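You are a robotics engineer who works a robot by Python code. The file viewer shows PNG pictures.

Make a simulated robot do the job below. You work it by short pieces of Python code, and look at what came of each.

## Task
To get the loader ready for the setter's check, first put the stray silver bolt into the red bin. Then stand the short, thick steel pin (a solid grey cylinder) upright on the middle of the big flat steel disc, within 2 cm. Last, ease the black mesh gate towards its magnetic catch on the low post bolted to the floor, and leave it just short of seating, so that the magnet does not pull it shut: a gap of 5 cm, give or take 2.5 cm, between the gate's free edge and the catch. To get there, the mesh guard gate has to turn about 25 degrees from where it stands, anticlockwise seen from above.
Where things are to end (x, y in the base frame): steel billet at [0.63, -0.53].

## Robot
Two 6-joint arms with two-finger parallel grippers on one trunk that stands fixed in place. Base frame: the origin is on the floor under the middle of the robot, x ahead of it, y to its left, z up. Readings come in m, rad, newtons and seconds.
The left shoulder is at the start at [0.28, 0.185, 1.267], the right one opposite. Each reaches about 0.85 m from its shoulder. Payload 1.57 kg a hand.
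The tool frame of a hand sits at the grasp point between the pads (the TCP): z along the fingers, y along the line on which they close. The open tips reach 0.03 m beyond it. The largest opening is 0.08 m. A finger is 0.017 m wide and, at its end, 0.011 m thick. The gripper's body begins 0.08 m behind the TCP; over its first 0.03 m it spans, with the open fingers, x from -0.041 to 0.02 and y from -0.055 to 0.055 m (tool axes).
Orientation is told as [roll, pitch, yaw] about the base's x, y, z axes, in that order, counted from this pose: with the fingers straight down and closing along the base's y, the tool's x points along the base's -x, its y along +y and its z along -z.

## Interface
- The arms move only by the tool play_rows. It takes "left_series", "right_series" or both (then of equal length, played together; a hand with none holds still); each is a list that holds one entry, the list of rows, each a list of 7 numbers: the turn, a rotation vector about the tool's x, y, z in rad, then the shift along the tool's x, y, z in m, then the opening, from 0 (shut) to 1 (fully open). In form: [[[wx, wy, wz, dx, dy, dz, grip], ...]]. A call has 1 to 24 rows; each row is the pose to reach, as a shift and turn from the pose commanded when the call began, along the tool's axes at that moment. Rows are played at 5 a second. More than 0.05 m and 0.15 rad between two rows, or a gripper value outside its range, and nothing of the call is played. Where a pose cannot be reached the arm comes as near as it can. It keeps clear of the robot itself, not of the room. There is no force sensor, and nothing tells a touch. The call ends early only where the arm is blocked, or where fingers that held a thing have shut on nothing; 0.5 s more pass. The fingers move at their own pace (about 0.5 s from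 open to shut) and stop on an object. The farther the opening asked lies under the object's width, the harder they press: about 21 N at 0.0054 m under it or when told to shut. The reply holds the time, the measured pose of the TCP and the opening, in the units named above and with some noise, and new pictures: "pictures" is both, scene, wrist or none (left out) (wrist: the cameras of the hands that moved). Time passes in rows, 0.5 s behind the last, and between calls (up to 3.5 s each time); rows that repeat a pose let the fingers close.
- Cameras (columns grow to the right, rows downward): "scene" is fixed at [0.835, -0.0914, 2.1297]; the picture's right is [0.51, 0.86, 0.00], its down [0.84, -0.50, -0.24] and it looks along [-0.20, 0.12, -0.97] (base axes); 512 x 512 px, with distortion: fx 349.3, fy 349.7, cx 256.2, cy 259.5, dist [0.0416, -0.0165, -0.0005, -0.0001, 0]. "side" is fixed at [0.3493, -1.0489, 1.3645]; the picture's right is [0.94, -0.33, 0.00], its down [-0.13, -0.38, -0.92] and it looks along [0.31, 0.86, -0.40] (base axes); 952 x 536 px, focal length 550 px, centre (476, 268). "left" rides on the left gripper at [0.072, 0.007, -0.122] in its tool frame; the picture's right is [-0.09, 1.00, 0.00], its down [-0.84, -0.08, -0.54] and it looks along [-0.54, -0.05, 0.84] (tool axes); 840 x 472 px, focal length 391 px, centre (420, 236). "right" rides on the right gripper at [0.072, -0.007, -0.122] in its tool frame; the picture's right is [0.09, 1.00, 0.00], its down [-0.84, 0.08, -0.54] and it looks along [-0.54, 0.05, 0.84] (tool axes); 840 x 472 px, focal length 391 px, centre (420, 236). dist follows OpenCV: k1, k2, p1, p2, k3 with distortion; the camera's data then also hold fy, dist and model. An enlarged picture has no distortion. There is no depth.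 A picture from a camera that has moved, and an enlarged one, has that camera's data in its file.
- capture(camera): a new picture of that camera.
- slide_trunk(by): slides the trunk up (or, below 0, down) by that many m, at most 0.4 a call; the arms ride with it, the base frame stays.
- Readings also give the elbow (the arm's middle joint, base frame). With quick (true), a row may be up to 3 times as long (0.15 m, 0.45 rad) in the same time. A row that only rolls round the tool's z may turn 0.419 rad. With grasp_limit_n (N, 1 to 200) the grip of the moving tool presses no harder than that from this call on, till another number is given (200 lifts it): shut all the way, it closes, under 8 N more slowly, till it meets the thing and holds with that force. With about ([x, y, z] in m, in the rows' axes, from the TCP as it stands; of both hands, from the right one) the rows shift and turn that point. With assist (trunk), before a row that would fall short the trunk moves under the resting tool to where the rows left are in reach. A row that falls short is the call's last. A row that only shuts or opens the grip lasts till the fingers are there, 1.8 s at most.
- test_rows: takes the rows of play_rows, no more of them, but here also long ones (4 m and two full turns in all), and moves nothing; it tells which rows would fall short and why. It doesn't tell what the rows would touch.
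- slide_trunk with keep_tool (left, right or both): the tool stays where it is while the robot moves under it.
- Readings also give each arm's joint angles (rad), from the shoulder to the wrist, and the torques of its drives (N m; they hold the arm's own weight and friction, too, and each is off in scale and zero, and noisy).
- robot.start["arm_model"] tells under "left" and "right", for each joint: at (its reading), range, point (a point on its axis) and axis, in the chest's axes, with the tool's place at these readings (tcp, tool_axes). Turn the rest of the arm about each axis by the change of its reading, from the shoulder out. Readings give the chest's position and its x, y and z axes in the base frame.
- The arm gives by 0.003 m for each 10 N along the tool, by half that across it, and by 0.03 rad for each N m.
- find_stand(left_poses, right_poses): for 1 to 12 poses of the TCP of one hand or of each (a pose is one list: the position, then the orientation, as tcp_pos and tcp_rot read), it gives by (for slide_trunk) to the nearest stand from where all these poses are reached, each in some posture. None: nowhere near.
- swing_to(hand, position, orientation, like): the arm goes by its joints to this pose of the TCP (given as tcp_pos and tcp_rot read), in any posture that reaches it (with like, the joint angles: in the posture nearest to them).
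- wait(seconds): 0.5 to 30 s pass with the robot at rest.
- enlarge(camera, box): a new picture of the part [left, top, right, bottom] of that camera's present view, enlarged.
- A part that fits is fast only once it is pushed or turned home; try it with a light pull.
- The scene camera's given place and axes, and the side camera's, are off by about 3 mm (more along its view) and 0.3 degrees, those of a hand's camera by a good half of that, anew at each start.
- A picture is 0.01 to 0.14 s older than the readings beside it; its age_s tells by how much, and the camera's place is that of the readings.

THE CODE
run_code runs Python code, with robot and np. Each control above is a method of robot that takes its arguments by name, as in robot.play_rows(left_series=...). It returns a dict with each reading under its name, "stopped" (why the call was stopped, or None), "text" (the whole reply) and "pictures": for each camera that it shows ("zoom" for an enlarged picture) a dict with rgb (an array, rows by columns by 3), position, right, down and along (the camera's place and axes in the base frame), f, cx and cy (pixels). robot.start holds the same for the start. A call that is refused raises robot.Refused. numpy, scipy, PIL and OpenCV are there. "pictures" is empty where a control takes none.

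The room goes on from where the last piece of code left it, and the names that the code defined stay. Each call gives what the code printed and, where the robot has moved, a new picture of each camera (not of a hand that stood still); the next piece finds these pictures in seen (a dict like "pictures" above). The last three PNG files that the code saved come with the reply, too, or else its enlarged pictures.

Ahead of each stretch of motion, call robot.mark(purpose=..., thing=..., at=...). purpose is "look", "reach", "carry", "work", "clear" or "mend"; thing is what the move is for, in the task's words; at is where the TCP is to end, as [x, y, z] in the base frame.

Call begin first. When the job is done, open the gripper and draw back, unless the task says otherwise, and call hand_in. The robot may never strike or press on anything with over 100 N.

Request:
begin()

```text
The code runs in /workdir/runs/start0.
time_s: 0.0
left_tcp_pos: [0.5727, 0.2679, 1.2908]
left_tcp_rot: [-0.001, 0.001, 0.001]
left_width: 0.0799
left_joint angles: [0.274, -0.044, 0.0, 2.019, 0.0, 1.166, -0.274]
left_joint torques: [-0.33, -6.17, 0.03, -5.64, 0.08, 0.03, 0.04]
left_elbow: [0.301, 0.1904, 1.5959]
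right_tcp_pos: [0.5712, -0.2108, 1.2115]
right_tcp_rot: [0.001, 0.0, 0.0]
right_width: 0.0799
right_joint angles: [0.089, 0.03, 0.0, 2.232, 0.0, 0.878, -0.089]
right_joint torques: [-0.28, -6.89, 0.03, -5.03, 0.09, 0.08, 0.04]
right_elbow: [0.3265, -0.1886, 1.5955]
trunk travel left (down, up): [-0.862, 0.128]
chest position: [0.2801, 0.0005, 1.2669]
chest axes: [[1.0, 0.0, -0.0001], [0.0, 1.0, 0.0], [0.0001, 0.0, 1.0]]
at 0 s; pictures: scene, right, left, side
```

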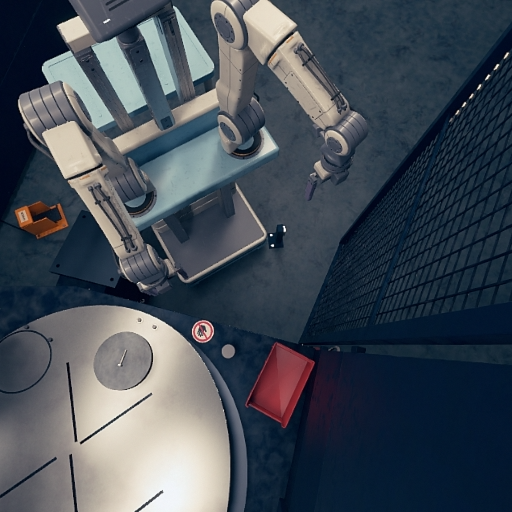

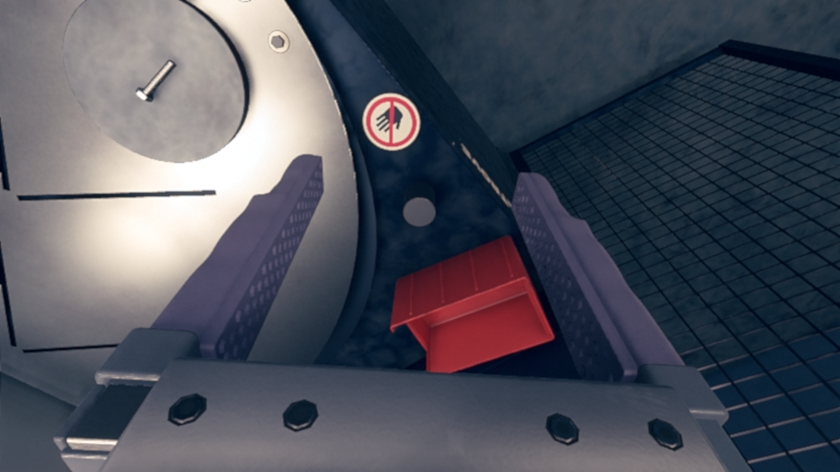

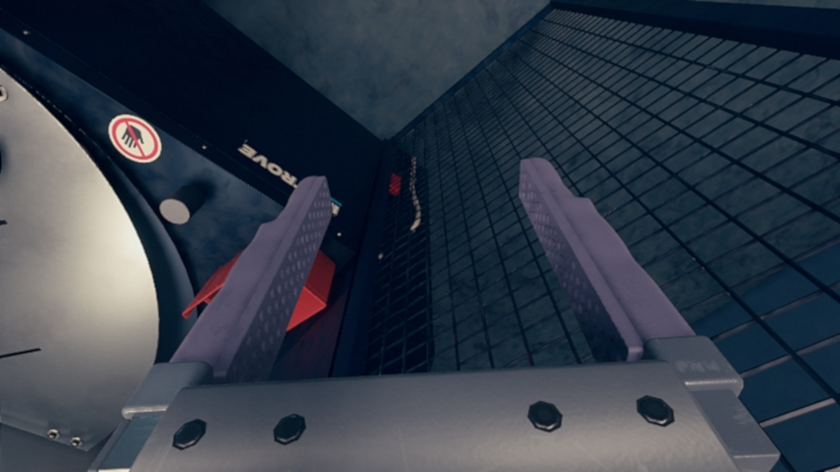

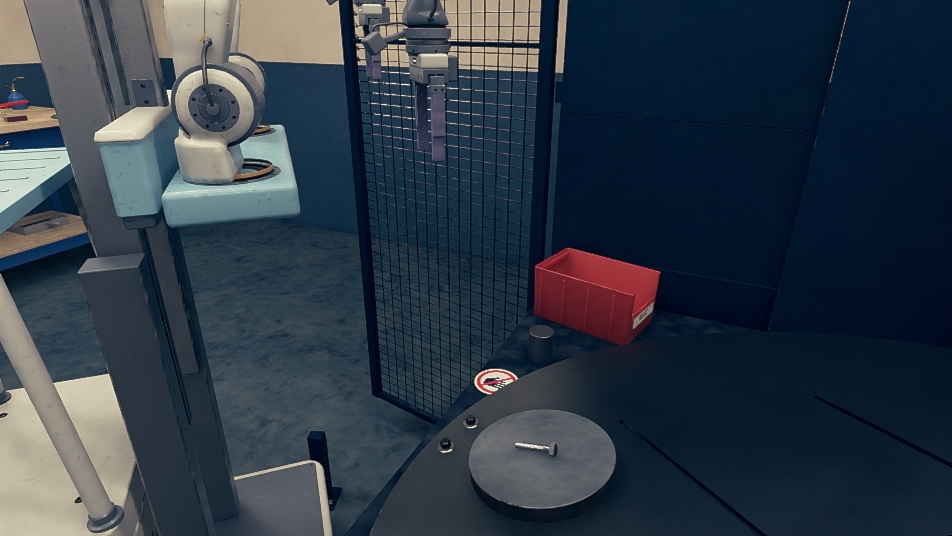

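```python
import numpy as np, cv2
from PIL import Image
print(robot.start.keys())
print(robot.start['arm_model'])
for k,v in robot.start['pictures'].items():
    print(k,{a:b for a,b in v.items() if a!='rgb'})
def zoom(cam,box,name):
    r=robot.enlarge(camera=cam,box=box)
    p=r['pictures']['zoom']
    Image.fromarray(p['rgb']).save(name+'.png')
    print(name,p['rgb'].shape,{a:b for a,b in p.items() if a!='rgb'})
    return p
z1=zoom('side',[460,390,630,530],'z1')
z2=zoom('scene',[80,320,170,410],'z2')
z3=zoom('right',[50,0,270,180],'z3')
```

```text
dict_keys(['stopped', 'text', 'time_s', 'left_tcp_pos', 'left_tcp_rot', 'left_width', 'left_joint angles', 'left_joint torques', 'left_elbow', 'right_tcp_pos', 'right_tcp_rot', 'right_width', 'right_joint angles', 'right_joint torques', 'right_elbow', 'trunk travel left (down, up)', 'chest position', 'chest axes', 'pictures', 'arm_model'])
{'left': {'at': [0.27419, -0.04276, 0.0, 2.01865, 0.0, 1.16553, -0.27454], 'range': [[-1.95477, 1.95477], [-0.31416, 2.70526], [0.0, 0.0], [0.03491, 2.56563], [-2.86234, 2.86234], [-2.00713, 2.00713], [-3.00197, 3.00197]], 'point': [[-0.0001, 0.185, -0.0999], [-0.0001, 0.185, 0.0001], [-0.0042, 0.1838, 0.0986], [0.0205, 0.1908, 0.3299], [0.1164, 0.2178, 0.3258], [0.2918, 0.2671, 0.2478], [0.2918, 0.2671, 0.1778]], 'axis': [[-0.0001, 0.0, 1.0], [-0.2708, 0.9626, 0.0], [0.0, 0.0, 0.0], [-0.2708, 0.9626, 0.0], [-0.8848, -0.2489, 0.394], [-0.2708, 0.9626, 0.0], [-0.0003, 0.0, 1.0]], 'slides': [False, False, False, False, False, False, False], 'tcp': [0.2918, 0.2671, 0.0228], 'tool_axes': [[-1.0, 0.0002, -0.0003], [0.0002, 1.0, 0.0], [0.0003, 0.0, -1.0]]}, 'right': {'at': [0.08866, 0.03002, 0.0, 2.23297, 0.0, 0.87877, -0.08866], 'range': [[-1.95477, 1.95477], [-0.31416, 2.70526], [0.0, 0.0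], [0.03491, 2.56563], [-2.86234, 2.86234], [-2.00713, 2.00713], [-3.00197, 3.00197]], 'point': [[-0.0001, -0.185, -0.0999], [-0.0001, -0.185, 0.0001], [0.0028, -0.1853, 0.0987], [0.045, -0.189, 0.3275], [0.1391, -0.1974, 0.2953], [0.2911, -0.2109, 0.1689], [0.2911, -0.2109, 0.0989]], 'axis': [[0.0001, 0.0, -1.0], [0.0886, 0.9961, 0.0], [0.0, 0.0, 0.0], [0.0886, 0.9961, 0.0], [0.7669, -0.0682, -0.6381], [0.0885, 0.9961, -0.0001], [0.0001, -0.0001, -1.0]], 'slides': [False, False, False, False, False, False, False], 'tcp': [0.2911, -0.2109, -0.0561], 'tool_axes': [[-1.0, 0.0, -0.0001], [0.0, 1.0, -0.0001], [0.0001, -0.0001, -1.0]]}}
scene {'position': array([ 0.835 , -0.0914,  2.1297]), 'right': array([0.5101, 0.8601, 0.    ]), 'down': array([ 0.8355, -0.4954, -0.2376]), 'along': array([-0.2044,  0.1212, -0.9714]), 'f': 349.3, 'cx': 256.2, 'cy': 259.5, 'fy': 349.7, 'dist': array([ 0.0416, -0.0165, -0.0005, -0.0001,  0.    ]), 'model': 'radial', 'age_s': 0.086}
right {'position': array([ 0.4987, -0.2166,  1.3333]), 'right': array([-9.120e-02,  9.958e-01, -5.000e-04]), 'down': array([0.8375, 0.077 , 0.5408]), 'along': array([ 0.5386,  0.049 , -0.8411]), 'f': 391.1, 'cx': 420.0, 'cy': 236.0, 'age_s': 0.038}
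left {'position': array([0.499 , 0.2734, 1.4117]), 'right': array([ 9.550e-02,  9.954e-01, -1.000e-04]), 'down': array([ 0.8367, -0.0803,  0.5416]), 'along': array([ 0.5392, -0.0517, -0.8406]), 'f': 391.1, 'cx': 420.0, 'cy': 236.0, 'age_s': 0.023}
side {'position': array([ 0.3493, -1.0489,  1.3645]), 'right': array([ 0.9426, -0.334 ,  0.    ]), 'down': array([-0.133 , -0.3753, -0.9173]), 'along': array([ 0.3063,  0.8646, -0.3982]), 'f': 550.1, 'cx': 476.0, 'cy': 268.0, 'age_s': 0.099}
z1 (536, 952, 3) {'position': array([ 0.3493, -1.0489,  1.3645]), 'right': array([ 0.9426, -0.334 ,  0.    ]), 'down': array([-0.133 , -0.3753, -0.9173]), 'along': array([ 0.3063,  0.8646, -0.3982]), 'f': 2106.2, 'cx': 211.8, 'cy': -467.1, 'age_s': 0.099}
z2 (512, 512, 3) {'position': array([ 0.835 , -0.0914,  2.1297]), 'right': array([0.5101, 0.8601, 0.    ]), 'down': array([ 0.8355, -0.4954, -0.2376]), 'along': array([-0.2044,  0.1212, -0.9714]), 'f': 2005.1, 'cx': 1001.6, 'cy': -343.7, 'age_s': 0.086}
z3 (472, 840, 3) {'position': array([ 0.4987, -0.2166,  1.3333]), 'right': array([-9.120e-02,  9.958e-01, -5.000e-04]), 'down': array([0.8375, 0.077 , 0.5408]), 'along': array([ 0.5386,  0.049 , -0.8411]), 'f': 1025.4, 'cx': 1101.3, 'cy': 618.8, 'age_s': 0.038}
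at 0 s; pictures: z1.png, z2.png, z3.png
```

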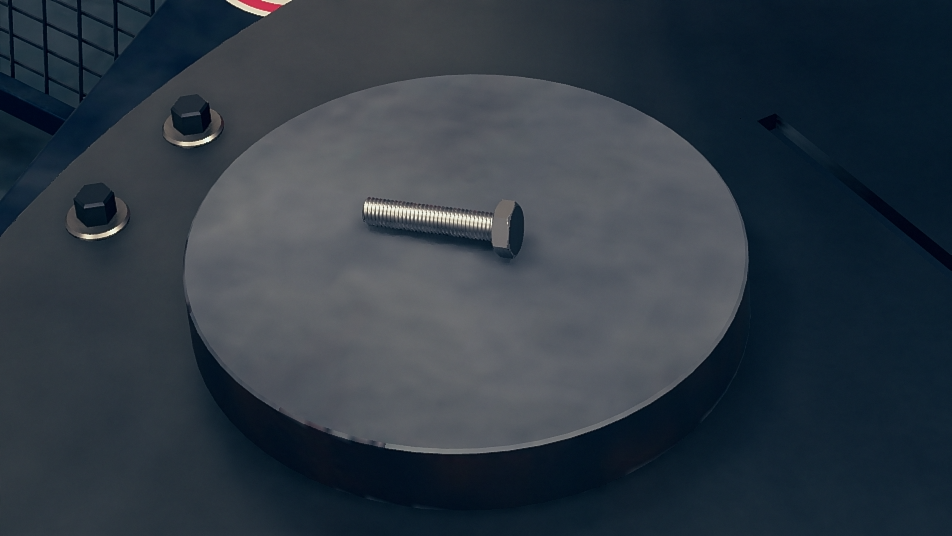

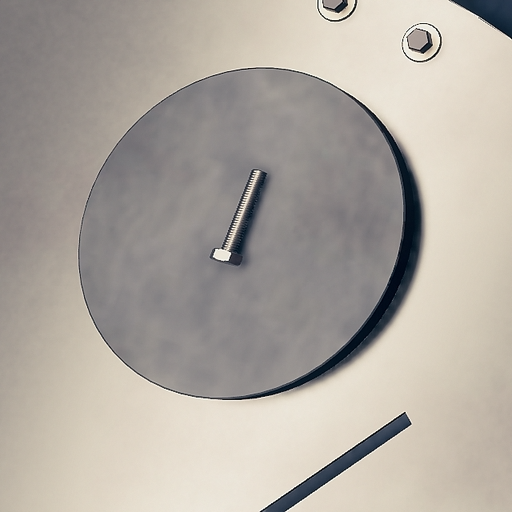

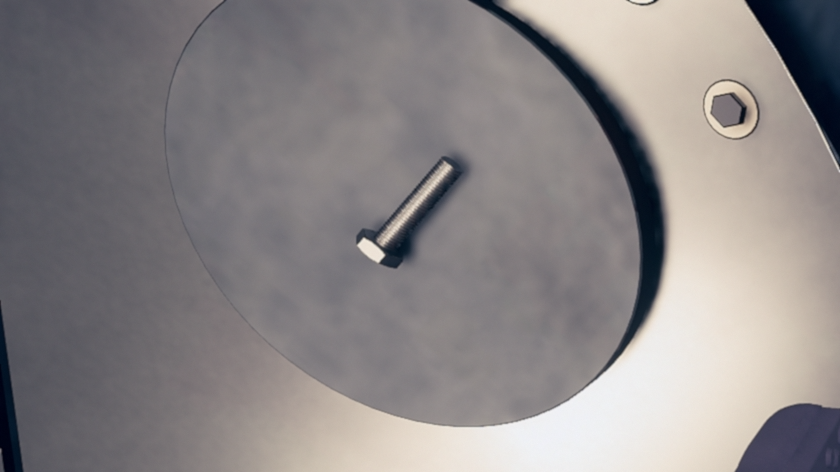

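```python
def ray(p,u,v):
    if 'dist' in p and p.get('dist') is not None:
        K=np.array([[p['f'],0,p['cx']],[0,p.get('fy',p['f']),p['cy']],[0,0,1]])
        x,y=cv2.undistortPoints(np.array([[[u,v]]],float),K,np.array(p['dist'],float))[0,0]
    else:
        x,y=(u-p['cx'])/p['f'],(v-p['cy'])/p['f']
    d=x*np.array(p['right'])+y*np.array(p['down'])+np.array(p['along'])
    return np.array(p['position'],float),d/np.linalg.norm(d)
def tri(*obs):
    A=np.zeros((3,3));b=np.zeros(3);R=[]
    for p,u,v in obs:
        o,d=ray(p,u,v);M=np.eye(3)-np.outer(d,d);A+=M;b+=M@o;R.append((o,M))
    X=np.linalg.solve(A,b)
    return X.round(4),[round(float(np.linalg.norm(M@(X-o))),4) for o,M in R]
def onz(p,u,v,z):
    o,d=ray(p,u,v);return o+d*(z-o[2])/d[2]
def proj(p,X):
    q=np.array(X,float)-p['position'];x=q@p['right']/(q@p['along']);y=q@p['down']/(q@p['along'])
    if p.get('dist') is not None:
        k1,k2,p1,p2,k3=p['dist'];r=x*x+y*y;s=1+k1*r+k2*r*r
        x,y=x*s+2*p1*x*y+p2*(r+2*x*x),y*s+p1*(r+2*y*y)+2*p2*x*y
    return np.array([p['cx']+p['f']*x,p['cy']+p.get('fy',p['f'])*y])
np.set_printoptions(precision=4,suppress=True,linewidth=160)
print('tip',tri((z1,366,211),(z2,260,172),(z3,452,163)))
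print('head',tri((z1,508,228),(z2,226,256),(z3,379,249)))
print('nut',tri((z1,190,103),(z2,418,39),(z3,726,108)))
z4=zoom('side',[470,235,690,400],'z4')
z5=zoom('scene',[200,320,330,440],'z5')
z6=zoom('right',[330,160,600,390],'z6')
```

```text
tip (array([ 0.6058, -0.4995,  0.8328]), [0.0025, 0.0054, 0.0039])
head (array([ 0.6435, -0.5357,  0.8443]), [0.0019, 0.0043, 0.0034])
nut (array([ 0.5769, -0.3843,  0.8017]), [0.0021, 0.0054, 0.0044])
z4 (536, 952, 3) {'position': array([ 0.3493, -1.0489,  1.3645]), 'right': array([ 0.9426, -0.334 ,  0.    ]), 'down': array([-0.133 , -0.3753, -0.9173]), 'along': array([ 0.3063,  0.8646, -0.3982]), 'f': 1787.1, 'cx': 138.2, 'cy': 107.2, 'age_s': 0.099}
z5 (512, 512, 3) {'position': array([ 0.835 , -0.0914,  2.1297]), 'right': array([0.5101, 0.8601, 0.    ]), 'down': array([ 0.8355, -0.4954, -0.2376]), 'along': array([-0.2044,  0.1212, -0.9714]), 'f': 1379.3, 'cx': 221.4, 'cy': -215.9, 'age_s': 0.086}
z6 (472, 840, 3) {'position': array([ 0.4987, -0.2166,  1.3333]), 'right': array([-0.0912,  0.9958, -0.0005]), 'down': array([0.8375, 0.077 , 0.5408]), 'along': array([ 0.5386,  0.049 , -0.8411]), 'f': 802.5, 'cx': 327.7, 'cy': 156.0, 'age_s': 0.038}
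at 0 s; pictures: z4.png, z5.png, z6.png
```

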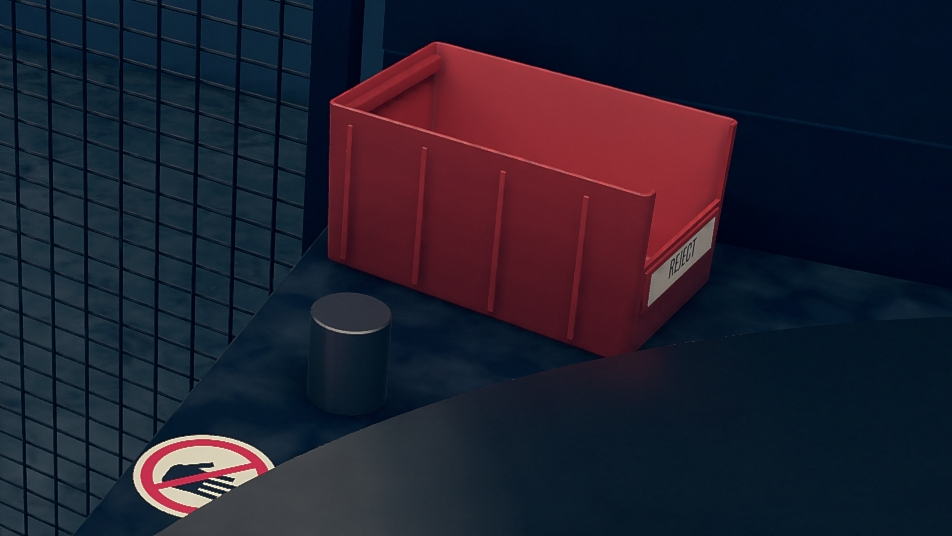

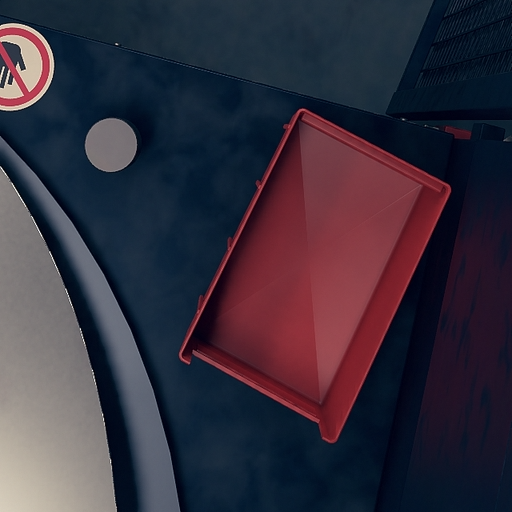

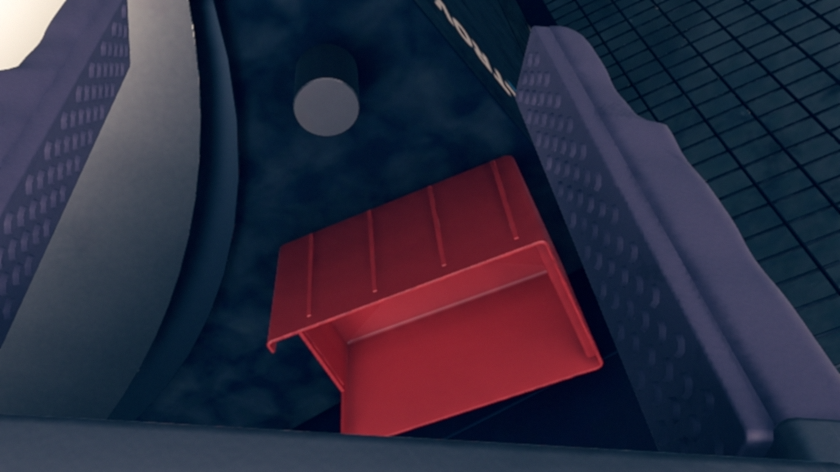

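```python
S0=robot.start['pictures']
print('pin top',tri((z4,351,312),(z5,111,145),(z6,326,106),(S0['left'],174,211)))
print('bin c1',tri((z4,333,101),(z5,301,110),(z6,547,242)))
print('bin c2',tri((z4,436,43),(z5,450,187),(z6,602,365)))
print('bin c3',tri((z4,737,121),(z5,334,441)))
print('bin c4',tri((z4,650,195),(z5,181,358),(z6,268,345)))
print('sticker',tri((z4,204,476),(S0['scene'],203,331),(S0['right'],391,122),(S0['left'],135,138)))
print('bin bottom',tri((z4,329,258),(z6,511,156)))
def bright(p,name,g=0.5):
    a=(255*(p['rgb']/255.)**g).astype(np.uint8);Image.fromarray(a).save(name+'.png')
z7=zoom('side',[280,380,460,520],'z7');bright(z7,'z7')
z8=zoom('scene',[250,190,370,310],'z8');bright(z8,'z8')
bright(S0['scene'],'s0')
```

```text
pin top (array([ 0.7947, -0.1901,  0.8081]), [0.0033, 0.0062, 0.0036, 0.0021])
bin c1 (array([ 0.8579, -0.0231,  0.8731]), [0.003, 0.0052, 0.0038])
bin c2 (array([0.9808, 0.0545, 0.8718]), [0.0036, 0.0047, 0.0028])
bin c3 (array([ 1.1049, -0.1413,  0.8736]), [0.0029, 0.0029])
bin c4 (array([ 0.9821, -0.2198,  0.8723]), [0.0031, 0.0037, 0.0028])
sticker (array([ 0.678 , -0.2416,  0.7486]), [0.0032, 0.0061, 0.0039, 0.0023])
bin bottom (array([ 0.8561, -0.0262,  0.7541]), [0.0008, 0.0008])
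z7 (536, 952, 3) {'position': array([ 0.3493, -1.0489,  1.3645]), 'right': array([ 0.9426, -0.334 ,  0.    ]), 'down': array([-0.133 , -0.3753, -0.9173]), 'along': array([ 0.3063,  0.8646, -0.3982]), 'f': 2106.2, 'cx': 881.8, 'cy': -428.8, 'age_s': 0.099}
z8 (512, 512, 3) {'position': array([ 0.835 , -0.0914,  2.1297]), 'right': array([0.5101, 0.8601, 0.    ]), 'down': array([ 0.8355, -0.4954, -0.2376]), 'along': array([-0.2044,  0.1212, -0.9714]), 'f': 1493.8, 'cx': 26.8, 'cy': 296.3, 'age_s': 0.086}
at 0 s; pictures: z7.png, z8.png, s0.png
```

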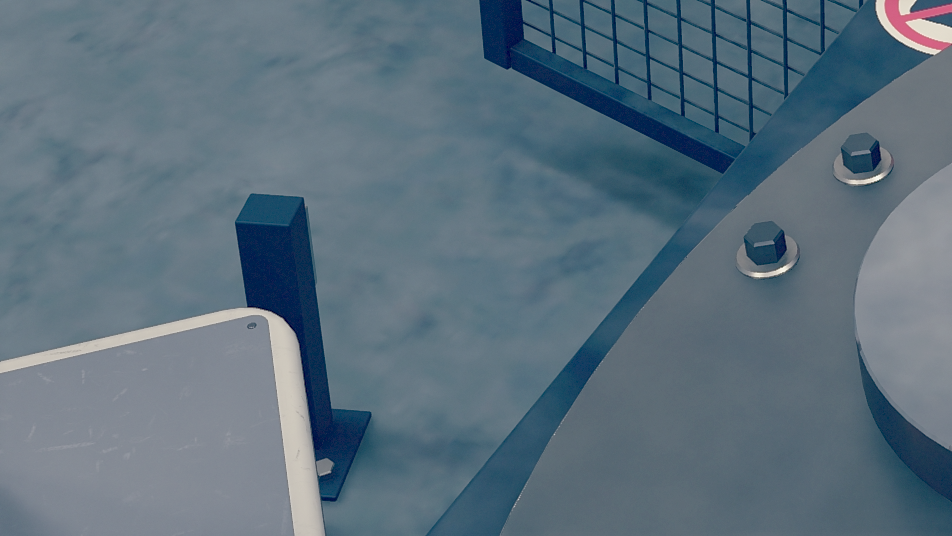

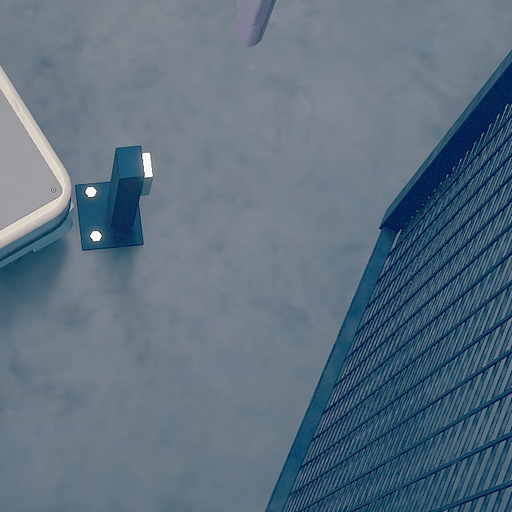

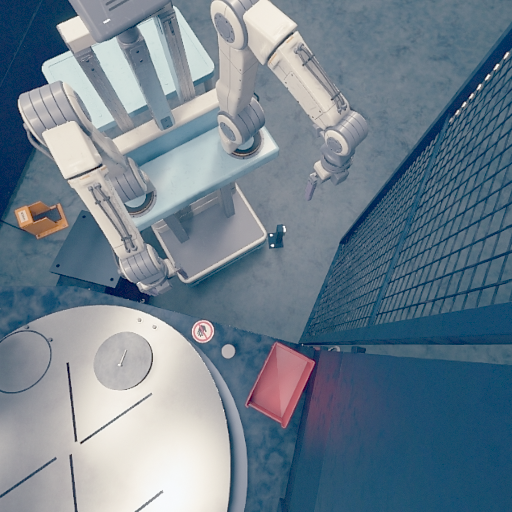

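```python
z9=zoom('scene',[290,300,400,410],'z9');bright(z9,'z9',0.4)
z10=zoom('side',[320,0,600,160],'z10');bright(z10,'z10',0.5)
bright(S0['left'],'l0',0.45)
```

```text
z9 (512, 512, 3) {'position': array([ 0.835 , -0.0914,  2.1297]), 'right': array([0.5101, 0.8601, 0.    ]), 'down': array([ 0.8355, -0.4954, -0.2376]), 'along': array([-0.2044,  0.1212, -0.9714]), 'f': 1636.2, 'cx': -157.4, 'cy': -187.9, 'age_s': 0.086}
z10 (536, 952, 3) {'position': array([ 0.3493, -1.0489,  1.3645]), 'right': array([ 0.9426, -0.334 ,  0.    ]), 'down': array([-0.133 , -0.3753, -0.9173]), 'along': array([ 0.3063,  0.8646, -0.3982]), 'f': 1842.9, 'cx': 529.6, 'cy': 897.8, 'age_s': 0.099}
at 0 s; pictures: z9.png, z10.png, l0.png
```

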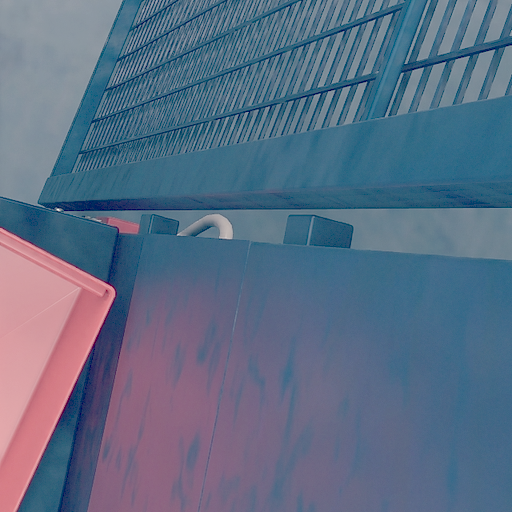

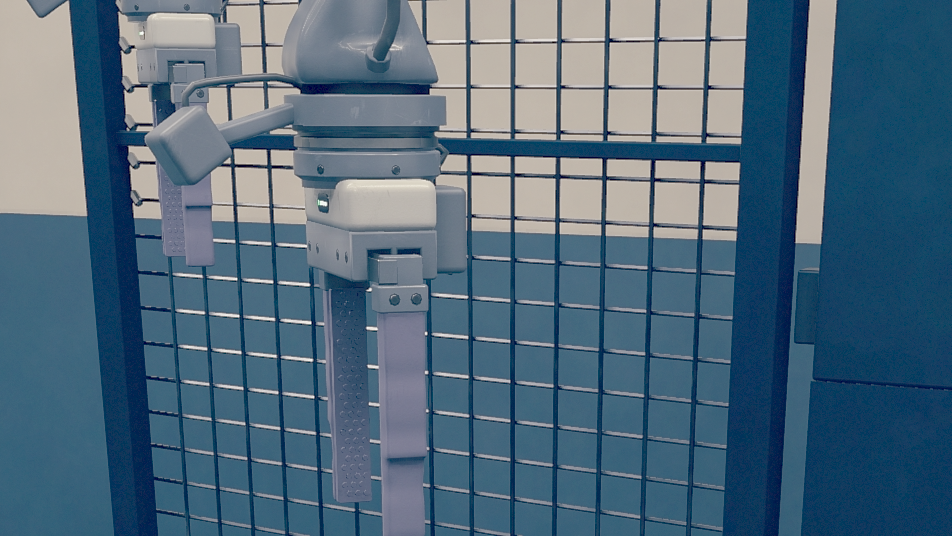

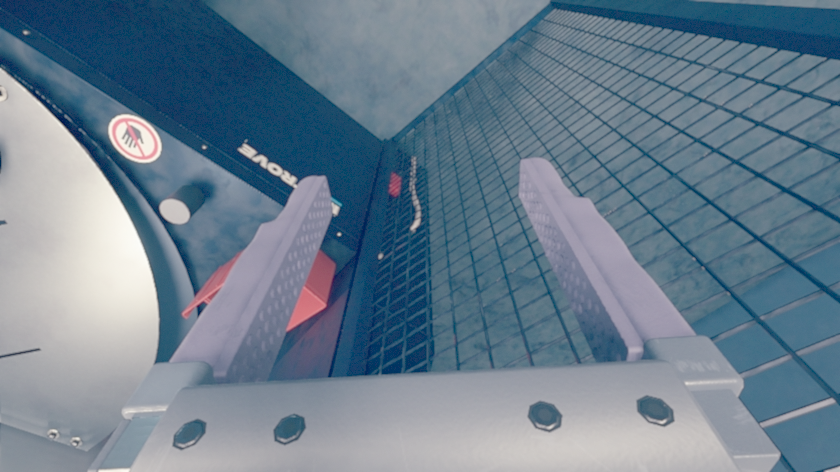

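```python
z11=zoom('scene',[300,190,386,276],'z11');bright(z11,'z11',0.5)
z12=zoom('scene',[236,195,322,281],'z12');bright(z12,'z12',0.5)
z13=zoom('left',[480,0,840,200],'z13');bright(z13,'z13',0.5)
print('free bottom',tri((z7,484,58),(z8,380,228)))
print('post top',tri((z7,272,210),(z8,128,162)))
print('post bolt',tri((z7,324,466),(z8,96,236)))
print('plate corner',tri((z7,371,412),(z8,143,244)))
print('plate corner',tri((z7,336,498),(z8,81,250)))
```

```text
z11 (512, 512, 3) {'position': array([ 0.835 , -0.0914,  2.1297]), 'right': array([0.5101, 0.8601, 0.    ]), 'down': array([ 0.8355, -0.4954, -0.2376]), 'along': array([-0.2044,  0.1212, -0.9714]), 'f': 2085.7, 'cx': -259.9, 'cy': 413.3, 'age_s': 0.086}
z12 (512, 512, 3) {'position': array([ 0.835 , -0.0914,  2.1297]), 'right': array([0.5101, 0.8601, 0.    ]), 'down': array([ 0.8355, -0.4954, -0.2376]), 'along': array([-0.2044,  0.1212, -0.9714]), 'f': 2081.8, 'cx': 120.2, 'cy': 383.7, 'age_s': 0.086}
z13 (472, 840, 3) {'position': array([0.499 , 0.2734, 1.4117]), 'right': array([ 0.0955,  0.9954, -0.0001]), 'down': array([ 0.8367, -0.0803,  0.5416]), 'along': array([ 0.5392, -0.0517, -0.8406]), 'f': 912.5, 'cx': -140.0, 'cy': 550.7, 'age_s': 0.023}
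free bottom (array([0.5632, 0.6366, 0.1337]), [0.019, 0.019])
post top (array([0.3427, 0.3555, 0.2411]), [0.0053, 0.0053])
post bolt (array([0.356 , 0.3092, 0.0127]), [0.0069, 0.0069])
plate corner (array([0.3997, 0.3645, 0.0033]), [0.0071, 0.0071])
plate corner (array([0.3615, 0.2804, 0.0049]), [0.0068, 0.0068])
at 0 s; pictures: z11.png, z12.png, z13.png
```

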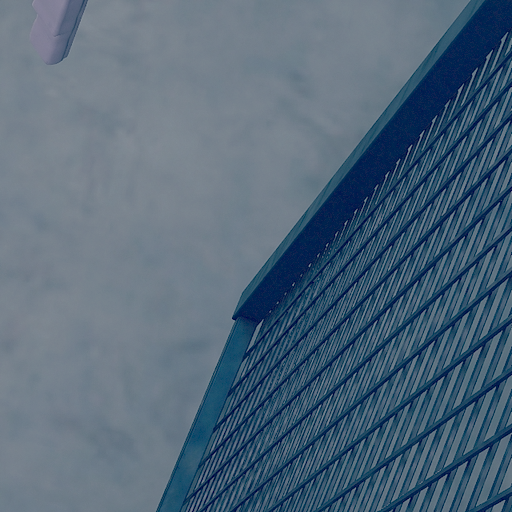

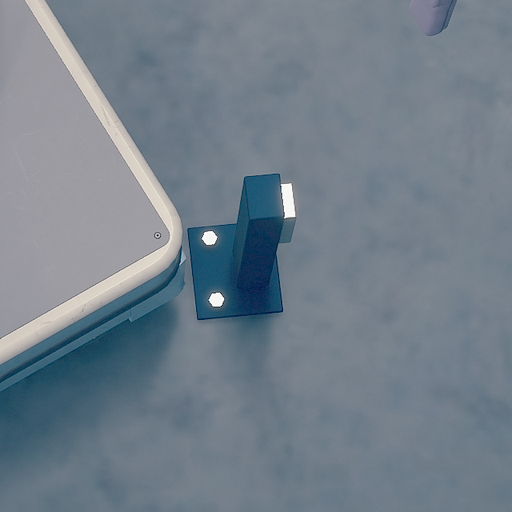

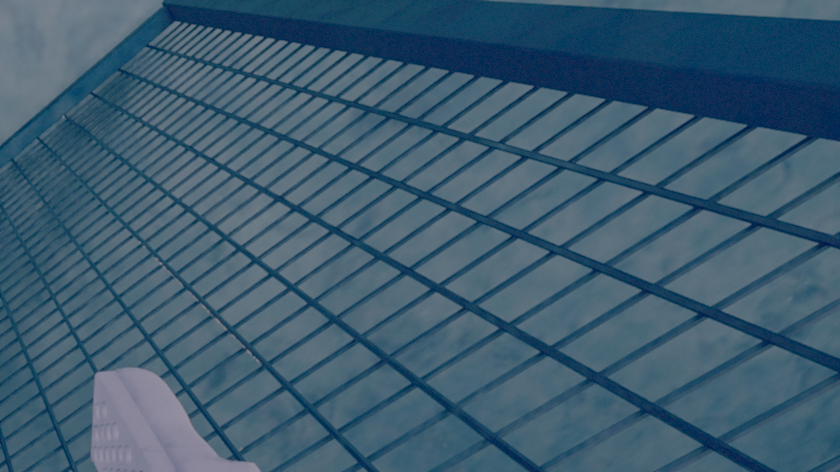

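```python
def vline(*obs):
    A=[];b=[]
    for p,u,v in obs:
        o,d=ray(p,u,v);n=np.array([-d[1],d[0]]);n/=np.linalg.norm(n);A.append(n);b.append(n@o[:2])
    A=np.array(A);b=np.array(b);X=np.linalg.lstsq(A,b,rcond=None)[0];return X,(A@X-b)
print('A',vline((z11,241,293),(z11,470,0),(z13,840,20),(z7,484,58),(z10,71,0),(z10,114,535)))
print('B',vline((z11,233,318),(z11,488,0),(z13,163,4),(z13,840,89)))
print('Bbot',tri((z11,233,318),(z13,163,4)))
print('Abot',tri((z11,241,293),(z7,484,58)))
for n,uv in dict(a=(281,184),b=(292,184),c=(295,217),d=(284,218)).items(): print('mag',n,onz(z12,*uv,0.235))
for n,uv in dict(a=(245,177),b=(279,174),c=(283,216),d=(248,219)).items(): print('post',n,onz(z12,*uv,0.243))
z14=zoom('side',[500,0,660,330],'z14');bright(z14,'z14',0.45)
z15=zoom('side',[330,330,490,420],'z15');bright(z15,'z15',0.45)
z16=zoom('left',[300,100,480,380],'z16');bright(z16,'z16',0.4)
```

```text
A (array([0.5543, 0.6741]), array([ 0.0011, -0.0009,  0.0031, -0.0051,  0.003 , -0.0012]))
B (array([0.5762, 0.6417]), array([ 0.001 , -0.001 ,  0.0012, -0.0012]))
Bbot (array([0.5773, 0.6411, 0.1021]), [0.0002, 0.0002])
Abot (array([0.5548, 0.6583, 0.1224]), [0.0078, 0.0078])
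mag a [0.3454 0.3783 0.235 ]
mag b [0.3507 0.3874 0.235 ]
mag c [0.3805 0.3723 0.235 ]
mag d [0.376  0.3627 0.235 ]
post a [0.3239 0.3504 0.243 ]
post b [0.3379 0.38   0.243 ]
post c [0.3757 0.3611 0.243 ]
post d [0.3613 0.3308 0.243 ]
z14 (536, 952, 3) {'position': array([ 0.3493, -1.0489,  1.3645]), 'right': array([ 0.9426, -0.334 ,  0.    ]), 'down': array([-0.133 , -0.3753, -0.9173]), 'along': array([ 0.3063,  0.8646, -0.3982]), 'f': 893.5, 'cx': 307.1, 'cy': 435.3, 'age_s': 0.099}
z15 (536, 952, 3) {'position': array([ 0.3493, -1.0489,  1.3645]), 'right': array([ 0.9426, -0.334 ,  0.    ]), 'down': array([-0.133 , -0.3753, -0.9173]), 'along': array([ 0.3063,  0.8646, -0.3982]), 'f': 3273.3, 'cx': 868.7, 'cy': -368.6, 'age_s': 0.099}
z16 (472, 840, 3) {'position': array([0.499 , 0.2734, 1.4117]), 'right': array([ 0.0955,  0.9954, -0.0001]), 'down': array([ 0.8367, -0.0803,  0.5416]), 'along': array([ 0.5392, -0.0517, -0.8406]), 'f': 659.2, 'cx': 470.6, 'cy': 229.3, 'age_s': 0.023}
at 0 s; pictures: z14.png, z15.png, z16.png
```

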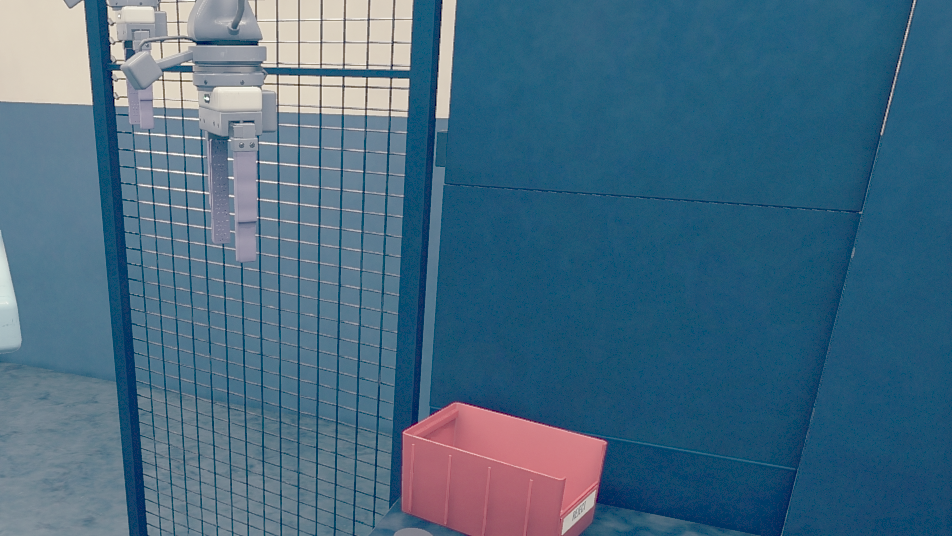

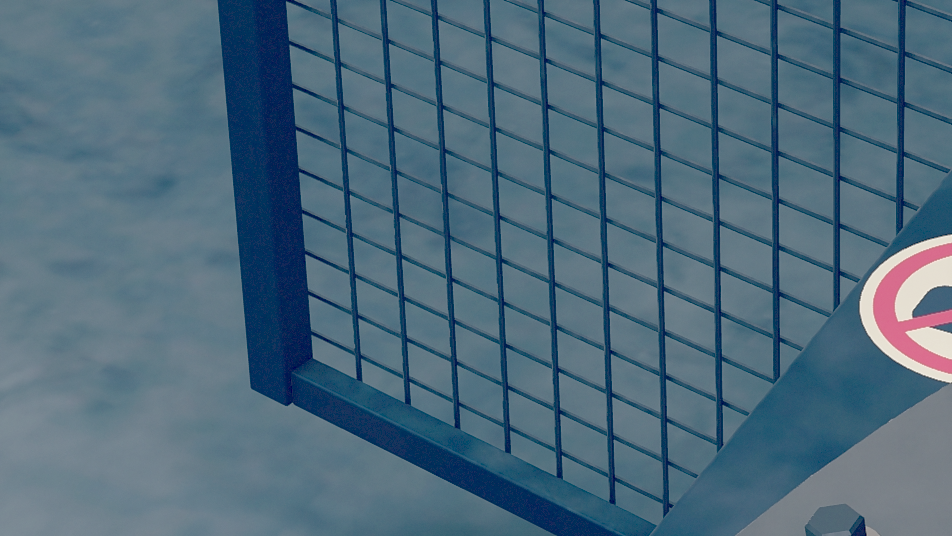

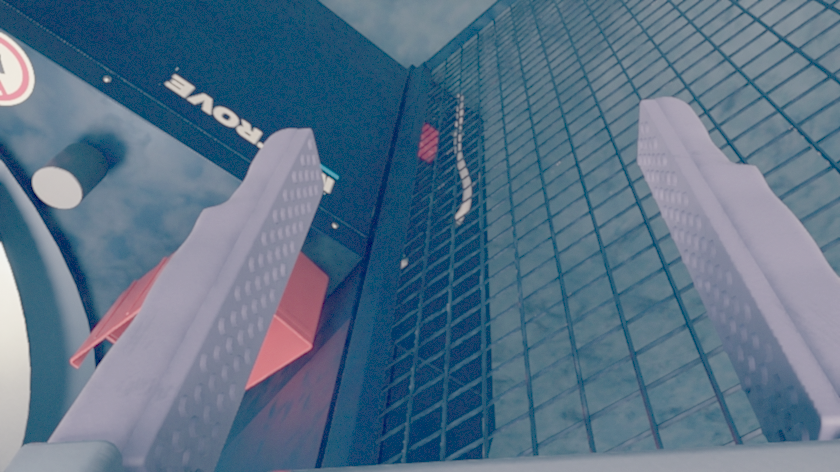

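```python
print("B'",vline((z9,49,177),(z9,512,96),(z10,747,0),(z10,723,535)))
print("A'",vline((z9,38,203),(z9,512,178),(z10,793,0),(z10,765,535)))
print("D'",vline((z9,300,208),(z9,512,208),(z10,809,0),(z10,779,535)))
def circ(P):
    P=np.array(P)[:,:2];A=np.c_[2*P,np.ones(len(P))];s=np.linalg.lstsq(A,(P**2).sum(1),rcond=None)[0];r=np.sqrt(s[2]+s[0]**2+s[1]**2);return s[:2],round(r,4),np.std(np.linalg.norm(P-s[:2],axis=1)).round(4)
for z in (0.82,0.825,0.83,0.835):
    print(z,circ([onz(z1,u,v,z) for u,v in [(184,270),(470,74),(748,255),(450,453),(300,112),(650,116),(660,399),(290,418)]]),
      circ([onz(z2,u,v,z) for u,v in [(79,255),(262,68),(405,215),(225,399)]]),
      circ([onz(z3,u,v,z) for u,v in [(165,130),(222,3),(470,426),(641,262),(596,379)]]))
for z in (0.805,0.81):
    print('pin',circ([onz(z4,u,v,z) for u,v in [(310,312),(391,314),(351,292),(351,333)]]),circ([onz(z5,u,v,z) for u,v in [(85,145),(137,145),(111,118),(111,172)]]),circ([onz(z6,u,v,z) for u,v in [(293,106),(359,106),(326,77),(326,135)]]))
```

```text
B' (array([0.954 , 0.2161]), array([ 0.0004, -0.0004,  0.0005, -0.0005]))
A' (array([ 0.8036, -0.1508]), array([-0.0001,  0.0001,  0.0002, -0.0002]))
D' (array([0.9019, 0.0234]), array([-0.0002,  0.0002,  0.0003, -0.0003]))
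0.82 (array([ 0.6382, -0.5115]), np.float64(0.1002), np.float64(0.0051)) (array([ 0.6354, -0.5278]), np.float64(0.1011), np.float64(0.001)) (array([ 0.633 , -0.5341]), np.float64(0.1041), np.float64(0.0017))
0.825 (array([ 0.6356, -0.5164]), np.float64(0.0993), np.float64(0.0051)) (array([ 0.6362, -0.5262]), np.float64(0.1007), np.float64(0.001)) (array([ 0.6317, -0.531 ]), np.float64(0.1031), np.float64(0.0017))
0.83 (array([ 0.6329, -0.5213]), np.float64(0.0984), np.float64(0.005)) (array([ 0.637 , -0.5245]), np.float64(0.1003), np.float64(0.001)) (array([ 0.6304, -0.5279]), np.float64(0.1021), np.float64(0.0017))
0.835 (array([ 0.6303, -0.5263]), np.float64(0.0975), np.float64(0.005)) (array([ 0.6377, -0.5228]), np.float64(0.0999), np.float64(0.001)) (array([ 0.6291, -0.5248]), np.float64(0.101), np.float64(0.0017))
pin (array([ 0.7972, -0.1797]), np.float64(0.0253), np.float64(0.0002)) (array([ 0.8008, -0.1904]), np.float64(0.0242), np.float64(0.0001)) (array([ 0.7931, -0.1911]), np.float64(0.0249), np.float64(0.0001))
pin (array([ 0.7932, -0.1875]), np.float64(0.0251), np.float64(0.0002)) (array([ 0.8009, -0.19  ]), np.float64(0.0241), np.float64(0.0001)) (array([ 0.7903, -0.1914]), np.float64(0.0247), np.float64(0.0001))
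at 0 s; pictures: none, as the robot has not moved
```

```python
from scipy.spatial.transform import Rotation as Rot, Slerp
from scipy.optimize import least_squares
R0=np.diag([-1.,1,-1])
def rpy2R(r): return Rot.from_euler('xyz',r).as_matrix()@R0
def R2rpy(R): return Rot.from_matrix(R@R0.T).as_euler('xyz')
def Rl(yaw,lean=0,az=0):
    # yaw about z, then fingers leaned by 'lean' toward azimuth az (deg)
    a=np.radians(az);ax=np.array([np.sin(a),-np.cos(a),0])
    return Rot.from_rotvec(ax*np.radians(lean)).as_matrix()@rpy2R([0,0,np.radians(yaw)])
AM=robot.start['arm_model']
def fk(h,q,chest):
    m=AM[h];R=np.eye(3);t=np.zeros(3);pts=[]
    for i in range(7):
        p=np.array(m['point'][i]);a=np.array(m['axis'][i]);pts.append(R@p+t+chest)
        if np.linalg.norm(a)<.5: continue
        Ri=Rot.from_rotvec(a/np.linalg.norm(a)*(q[i]-m['at'][i])).as_matrix()
        t=t+R@(p-Ri@p);R=R@Ri
    return R@np.array(m['tcp'])+t+chest,R@np.array(m['tool_axes']).T,np.array(pts)
IDX=[0,1,3,4,5,6]
def ik(h,p,R,chest,q0=None):
    m=AM[h];q0=np.array(m['at'] if q0 is None else q0);rg=np.array(m['range'])[IDX]
    def f(x):
        q=np.zeros(7);q[IDX]=x;P,Q,_=fk(h,q,chest);return np.r_[P-p,0.2*Rot.from_matrix(Q@R.T).as_rotvec()]
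    s=least_squares(f,np.clip(q0[IDX],rg[:,0]+1e-4,rg[:,1]-1e-4),bounds=(rg[:,0],rg[:,1]));q=np.zeros(7);q[IDX]=s.x
    return q,round(float(np.linalg.norm(s.fun)),4)
print('table',circ([onz(S0['scene'],u,v,0.8) for u,v in [(10,334),(100,305),(170,324),(215,380),(230,450),(226,505)]]))
print('table edge near pin',onz(z6,200,130,0.8),onz(z6,238,150,0.77))
print('column',onz(z5,456,140,0.75),onz(z5,378,511,0.75),onz(z14,783,530,0.75))
print('deck edge',onz(z5,0,15,0.75),onz(z5,456,134,0.75))
print("B'",vline((z9,49,177),(z9,512,96),(z10,747,0),(z10,723,535),(z16,378,462),(z16,428,75)))
print("A'",vline((z10,809,0),(z10,779,535),(z16,316,467),(z16,412,66)))
print('cam in z10',proj(z10,S0['right']['position']),'tcp',proj(z10,[0.5712,-0.2108+0.045,1.2115-0.03]))
for dz in(-0.15,-0.2,-0.23):
    ch=np.array([0.28,0,1.267+dz])
    R=Rl(10,20,10);tip=np.array([0.958,-0.07,0.778])
    print(dz,ik('right',tip-0.03*R[:,2],R,ch),ik('right',np.array([0.627,-0.52,0.862]),Rl(-44),ch),ik('right',np.array([0.794,-0.19,0.79]),Rl(0),ch))
z17=zoom('scene',[426,40,512,126],'z17');bright(z17,'z17',0.5)
z18=zoom('side',[300,0,460,90],'z18');bright(z18,'z18',0.5)
```

```text
table (array([ 0.8426, -0.7865]), np.float64(0.5104), np.float64(0.0043))
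table edge near pin [ 0.8254 -0.2861  0.8   ] [ 0.8603 -0.2585  0.77  ]
column [0.9659 0.0952 0.75  ] [ 1.2047 -0.1445  0.75  ] [ 1.3345 -0.2465  0.75  ]
deck edge [ 0.6352 -0.2276  0.75  ] [0.9611 0.0983 0.75  ]
B' (array([0.9274, 0.1545]), array([ 0.0029,  0.0023, -0.0021, -0.0031, -0.0041,  0.0044]))
A' (array([0.9441, 0.1052]), array([ 0.0003, -0.0003,  0.0025, -0.0025]))
cam in z10 [204.6041 178.42  ] tcp [354.7739 504.3573]
-0.15 (array([-0.1671,  1.4183,  0.    ,  0.6741,  0.0041,  0.7004, -0.0102]), 0.0) (array([0.7676, 0.8877, 0.    , 1.6017, 0.    , 0.6524, 0.0003]), 0.0) (array([ 0.0097,  1.1229,  0.    ,  1.3786,  0.0001,  0.6404, -0.0098]), 0.0)
-0.2 (array([-0.1671,  1.2979,  0.    ,  0.7562,  0.004 ,  0.7387, -0.0099]), 0.0) (array([0.7676, 0.783 , 0.    , 1.6043, 0.    , 0.7545, 0.0003]), 0.0) (array([ 0.0097,  1.0081,  0.    ,  1.4217,  0.0001,  0.712 , -0.0098]), 0.0)
-0.23 (array([-0.1671,  1.2384,  0.    ,  0.777 ,  0.0038,  0.7774, -0.0097]), 0.0) (array([0.7676, 0.7261, 0.    , 1.5933, 0.    , 0.8224, 0.0003]), 0.0) (array([ 0.0097,  0.9445,  0.    ,  1.4341,  0.0001,  0.7634, -0.0098]), 0.0)
z17 (512, 512, 3) {'position': array([ 0.835 , -0.0914,  2.1297]), 'right': array([0.5101, 0.8601, 0.    ]), 'down': array([ 0.8355, -0.4954, -0.2376]), 'along': array([-0.2044,  0.1212, -0.9714]), 'f': 2119.4, 'cx': -1010.0, 'cy': 1304.0, 'age_s': 0.086}
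z18 (536, 952, 3) {'position': array([ 0.3493, -1.0489,  1.3645]), 'right': array([ 0.9426, -0.334 ,  0.    ]), 'down': array([-0.133 , -0.3753, -0.9173]), 'along': array([ 0.3063,  0.8646, -0.3982]), 'f': 3273.3, 'cx': 1047.2, 'cy': 1594.6, 'age_s': 0.099}
at 0 s; pictures: z17.png, z18.png
```

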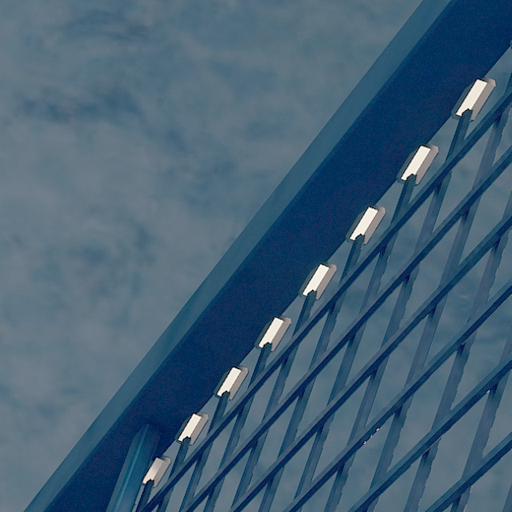

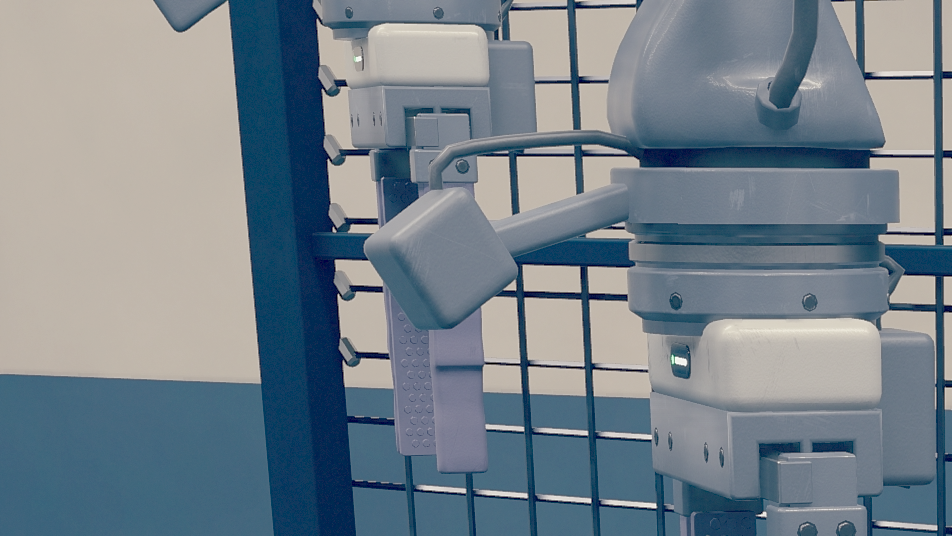

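```python
from scipy.interpolate import PchipInterpolator
CMD={'right':[np.array([0.5712,-0.2107,1.2112]),rpy2R([0,0,0]),1.0],'left':[np.array([0.5722,0.2676,1.2902]),rpy2R([0,0,0]),1.0]}
def plan(h,wps,v=0.04,w=0.12,n=None):
    p0,Ra,g0=CMD[h]
    P=np.array([p0]+[np.array(x[0],float) for x in wps]);Rs=[Ra]+[x[1] for x in wps];G=np.array([g0]+[x[2] for x in wps])
    rv=np.array([Rot.from_matrix(Ra.T@R).as_rotvec() for R in Rs])
    seg=np.maximum(np.maximum(np.linalg.norm(np.diff(P,axis=0),axis=1)/v,np.linalg.norm(np.diff(rv,axis=0),axis=1)/w),1e-3)
    s=np.r_[0,np.cumsum(seg)];f=PchipInterpolator(s,np.c_[P,rv,G])
    if n is None: n=int(np.ceil(s[-1]))+2
    sp=np.minimum(np.minimum(np.arange(1,n+1),np.arange(n,0,-1))/3,1);t=np.cumsum(sp)/sp.sum()*s[-1]
    Y=f(np.minimum(t,s[-1]))
    rows=[[*map(float,y[3:6]),*map(float,Ra.T@(y[:3]-p0)),float(np.clip(y[6],0,1))] for y in Y]
    poses=[(y[:3],Ra@Rot.from_rotvec(y[3:6]).as_matrix(),float(np.clip(y[6],0,1))) for y in Y]
    return rows,poses
def show(r,h):
    print('t',r['time_s'],'stopped',r['stopped'],r[h+'_tcp_pos'],r[h+'_tcp_rot'],'w',r[h+'_width'],'q',r[h+'_joint angles'],'tq',r[h+'_joint torques'],'chest',r['chest position'])
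    print('cmd',CMD[h][0],R2rpy(CMD[h][1]))
def go(h,wps,v=0.04,w=0.12,n=None,**kw):
    rows,poses=plan(h,wps,v,w,n)
    r=robot.play_rows(**{h+'_series':[rows]},**kw)
    CMD[h]=list(poses[-1]);show(r,h)
    if r['stopped']: print(r['text'])
    return r
def test(h,wps,v=0.04,w=0.12,n=None):
    rows,poses=plan(h,wps,v,w,n);a=np.array([[0]*7]+rows)
    print(len(rows),'rows; max step',np.linalg.norm(np.diff(a[:,3:6],axis=0),axis=1).max().round(4),np.linalg.norm(np.diff(a[:,:3],axis=0),axis=1).max().round(4))
    print(robot.test_rows(**{h+'_series':[rows]})['text']);return poses
def trunk(by):
    r=robot.slide_trunk(by=by)
    for h in CMD: CMD[h][0]=CMD[h][0]+[0,0,by]
    return r
robot.mark(purpose='reach',thing='stray silver bolt',at=[0.627,-0.521,0.862])
r=trunk(-0.2);show(r,'right');show(r,'left')
wp=[([0.627,-0.521,0.93],Rl(-44),0.45)]
test('right',wp)
r=go('right',wp)
```

```text
t 2.9 stopped None [0.5718, -0.2113, 1.0121] [0.001, 0.0, 0.0] w 0.0799 q [0.089, 0.03, 0.0, 2.231, 0.0, 0.88, -0.089] tq [-0.2, -6.22, 0.08, -5.08, 0.09, -0.04, 0.05] chest [0.2804, 0.0003, 1.0683]
cmd [ 0.5712 -0.2107  1.0112] [0. 0. 0.]
t 2.9 stopped None [0.5724, 0.2667, 1.0923] [-0.001, -0.001, 0.001] w 0.0799 q [0.274, -0.044, 0.0, 2.014, 0.0, 1.169, -0.274] tq [-0.27, -5.81, 0.14, -5.55, 0.07, -0.07, 0.05] chest [0.2804, 0.0003, 1.0683]
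cmd [0.5722 0.2676 1.0902] [0. 0. 0.]
11 rows; max step 0.0362 0.0853
every row is in reach
t 5.7 stopped None [0.6265, -0.5203, 0.9297] [-0.001, 0.001, -0.766] w 0.0376 q [0.768, 0.663, 0.0, 1.564, -0.002, 0.916, 0.0] tq [-0.06, -14.74, 0.06, -5.43, 0.13, 0.15, 0.09] chest [0.2804, 0.0002, 1.0682]
cmd [ 0.627 -0.521  0.93 ] [ 0.      0.     -0.7679]
at 6 s; pictures: scene, right, left, side
```

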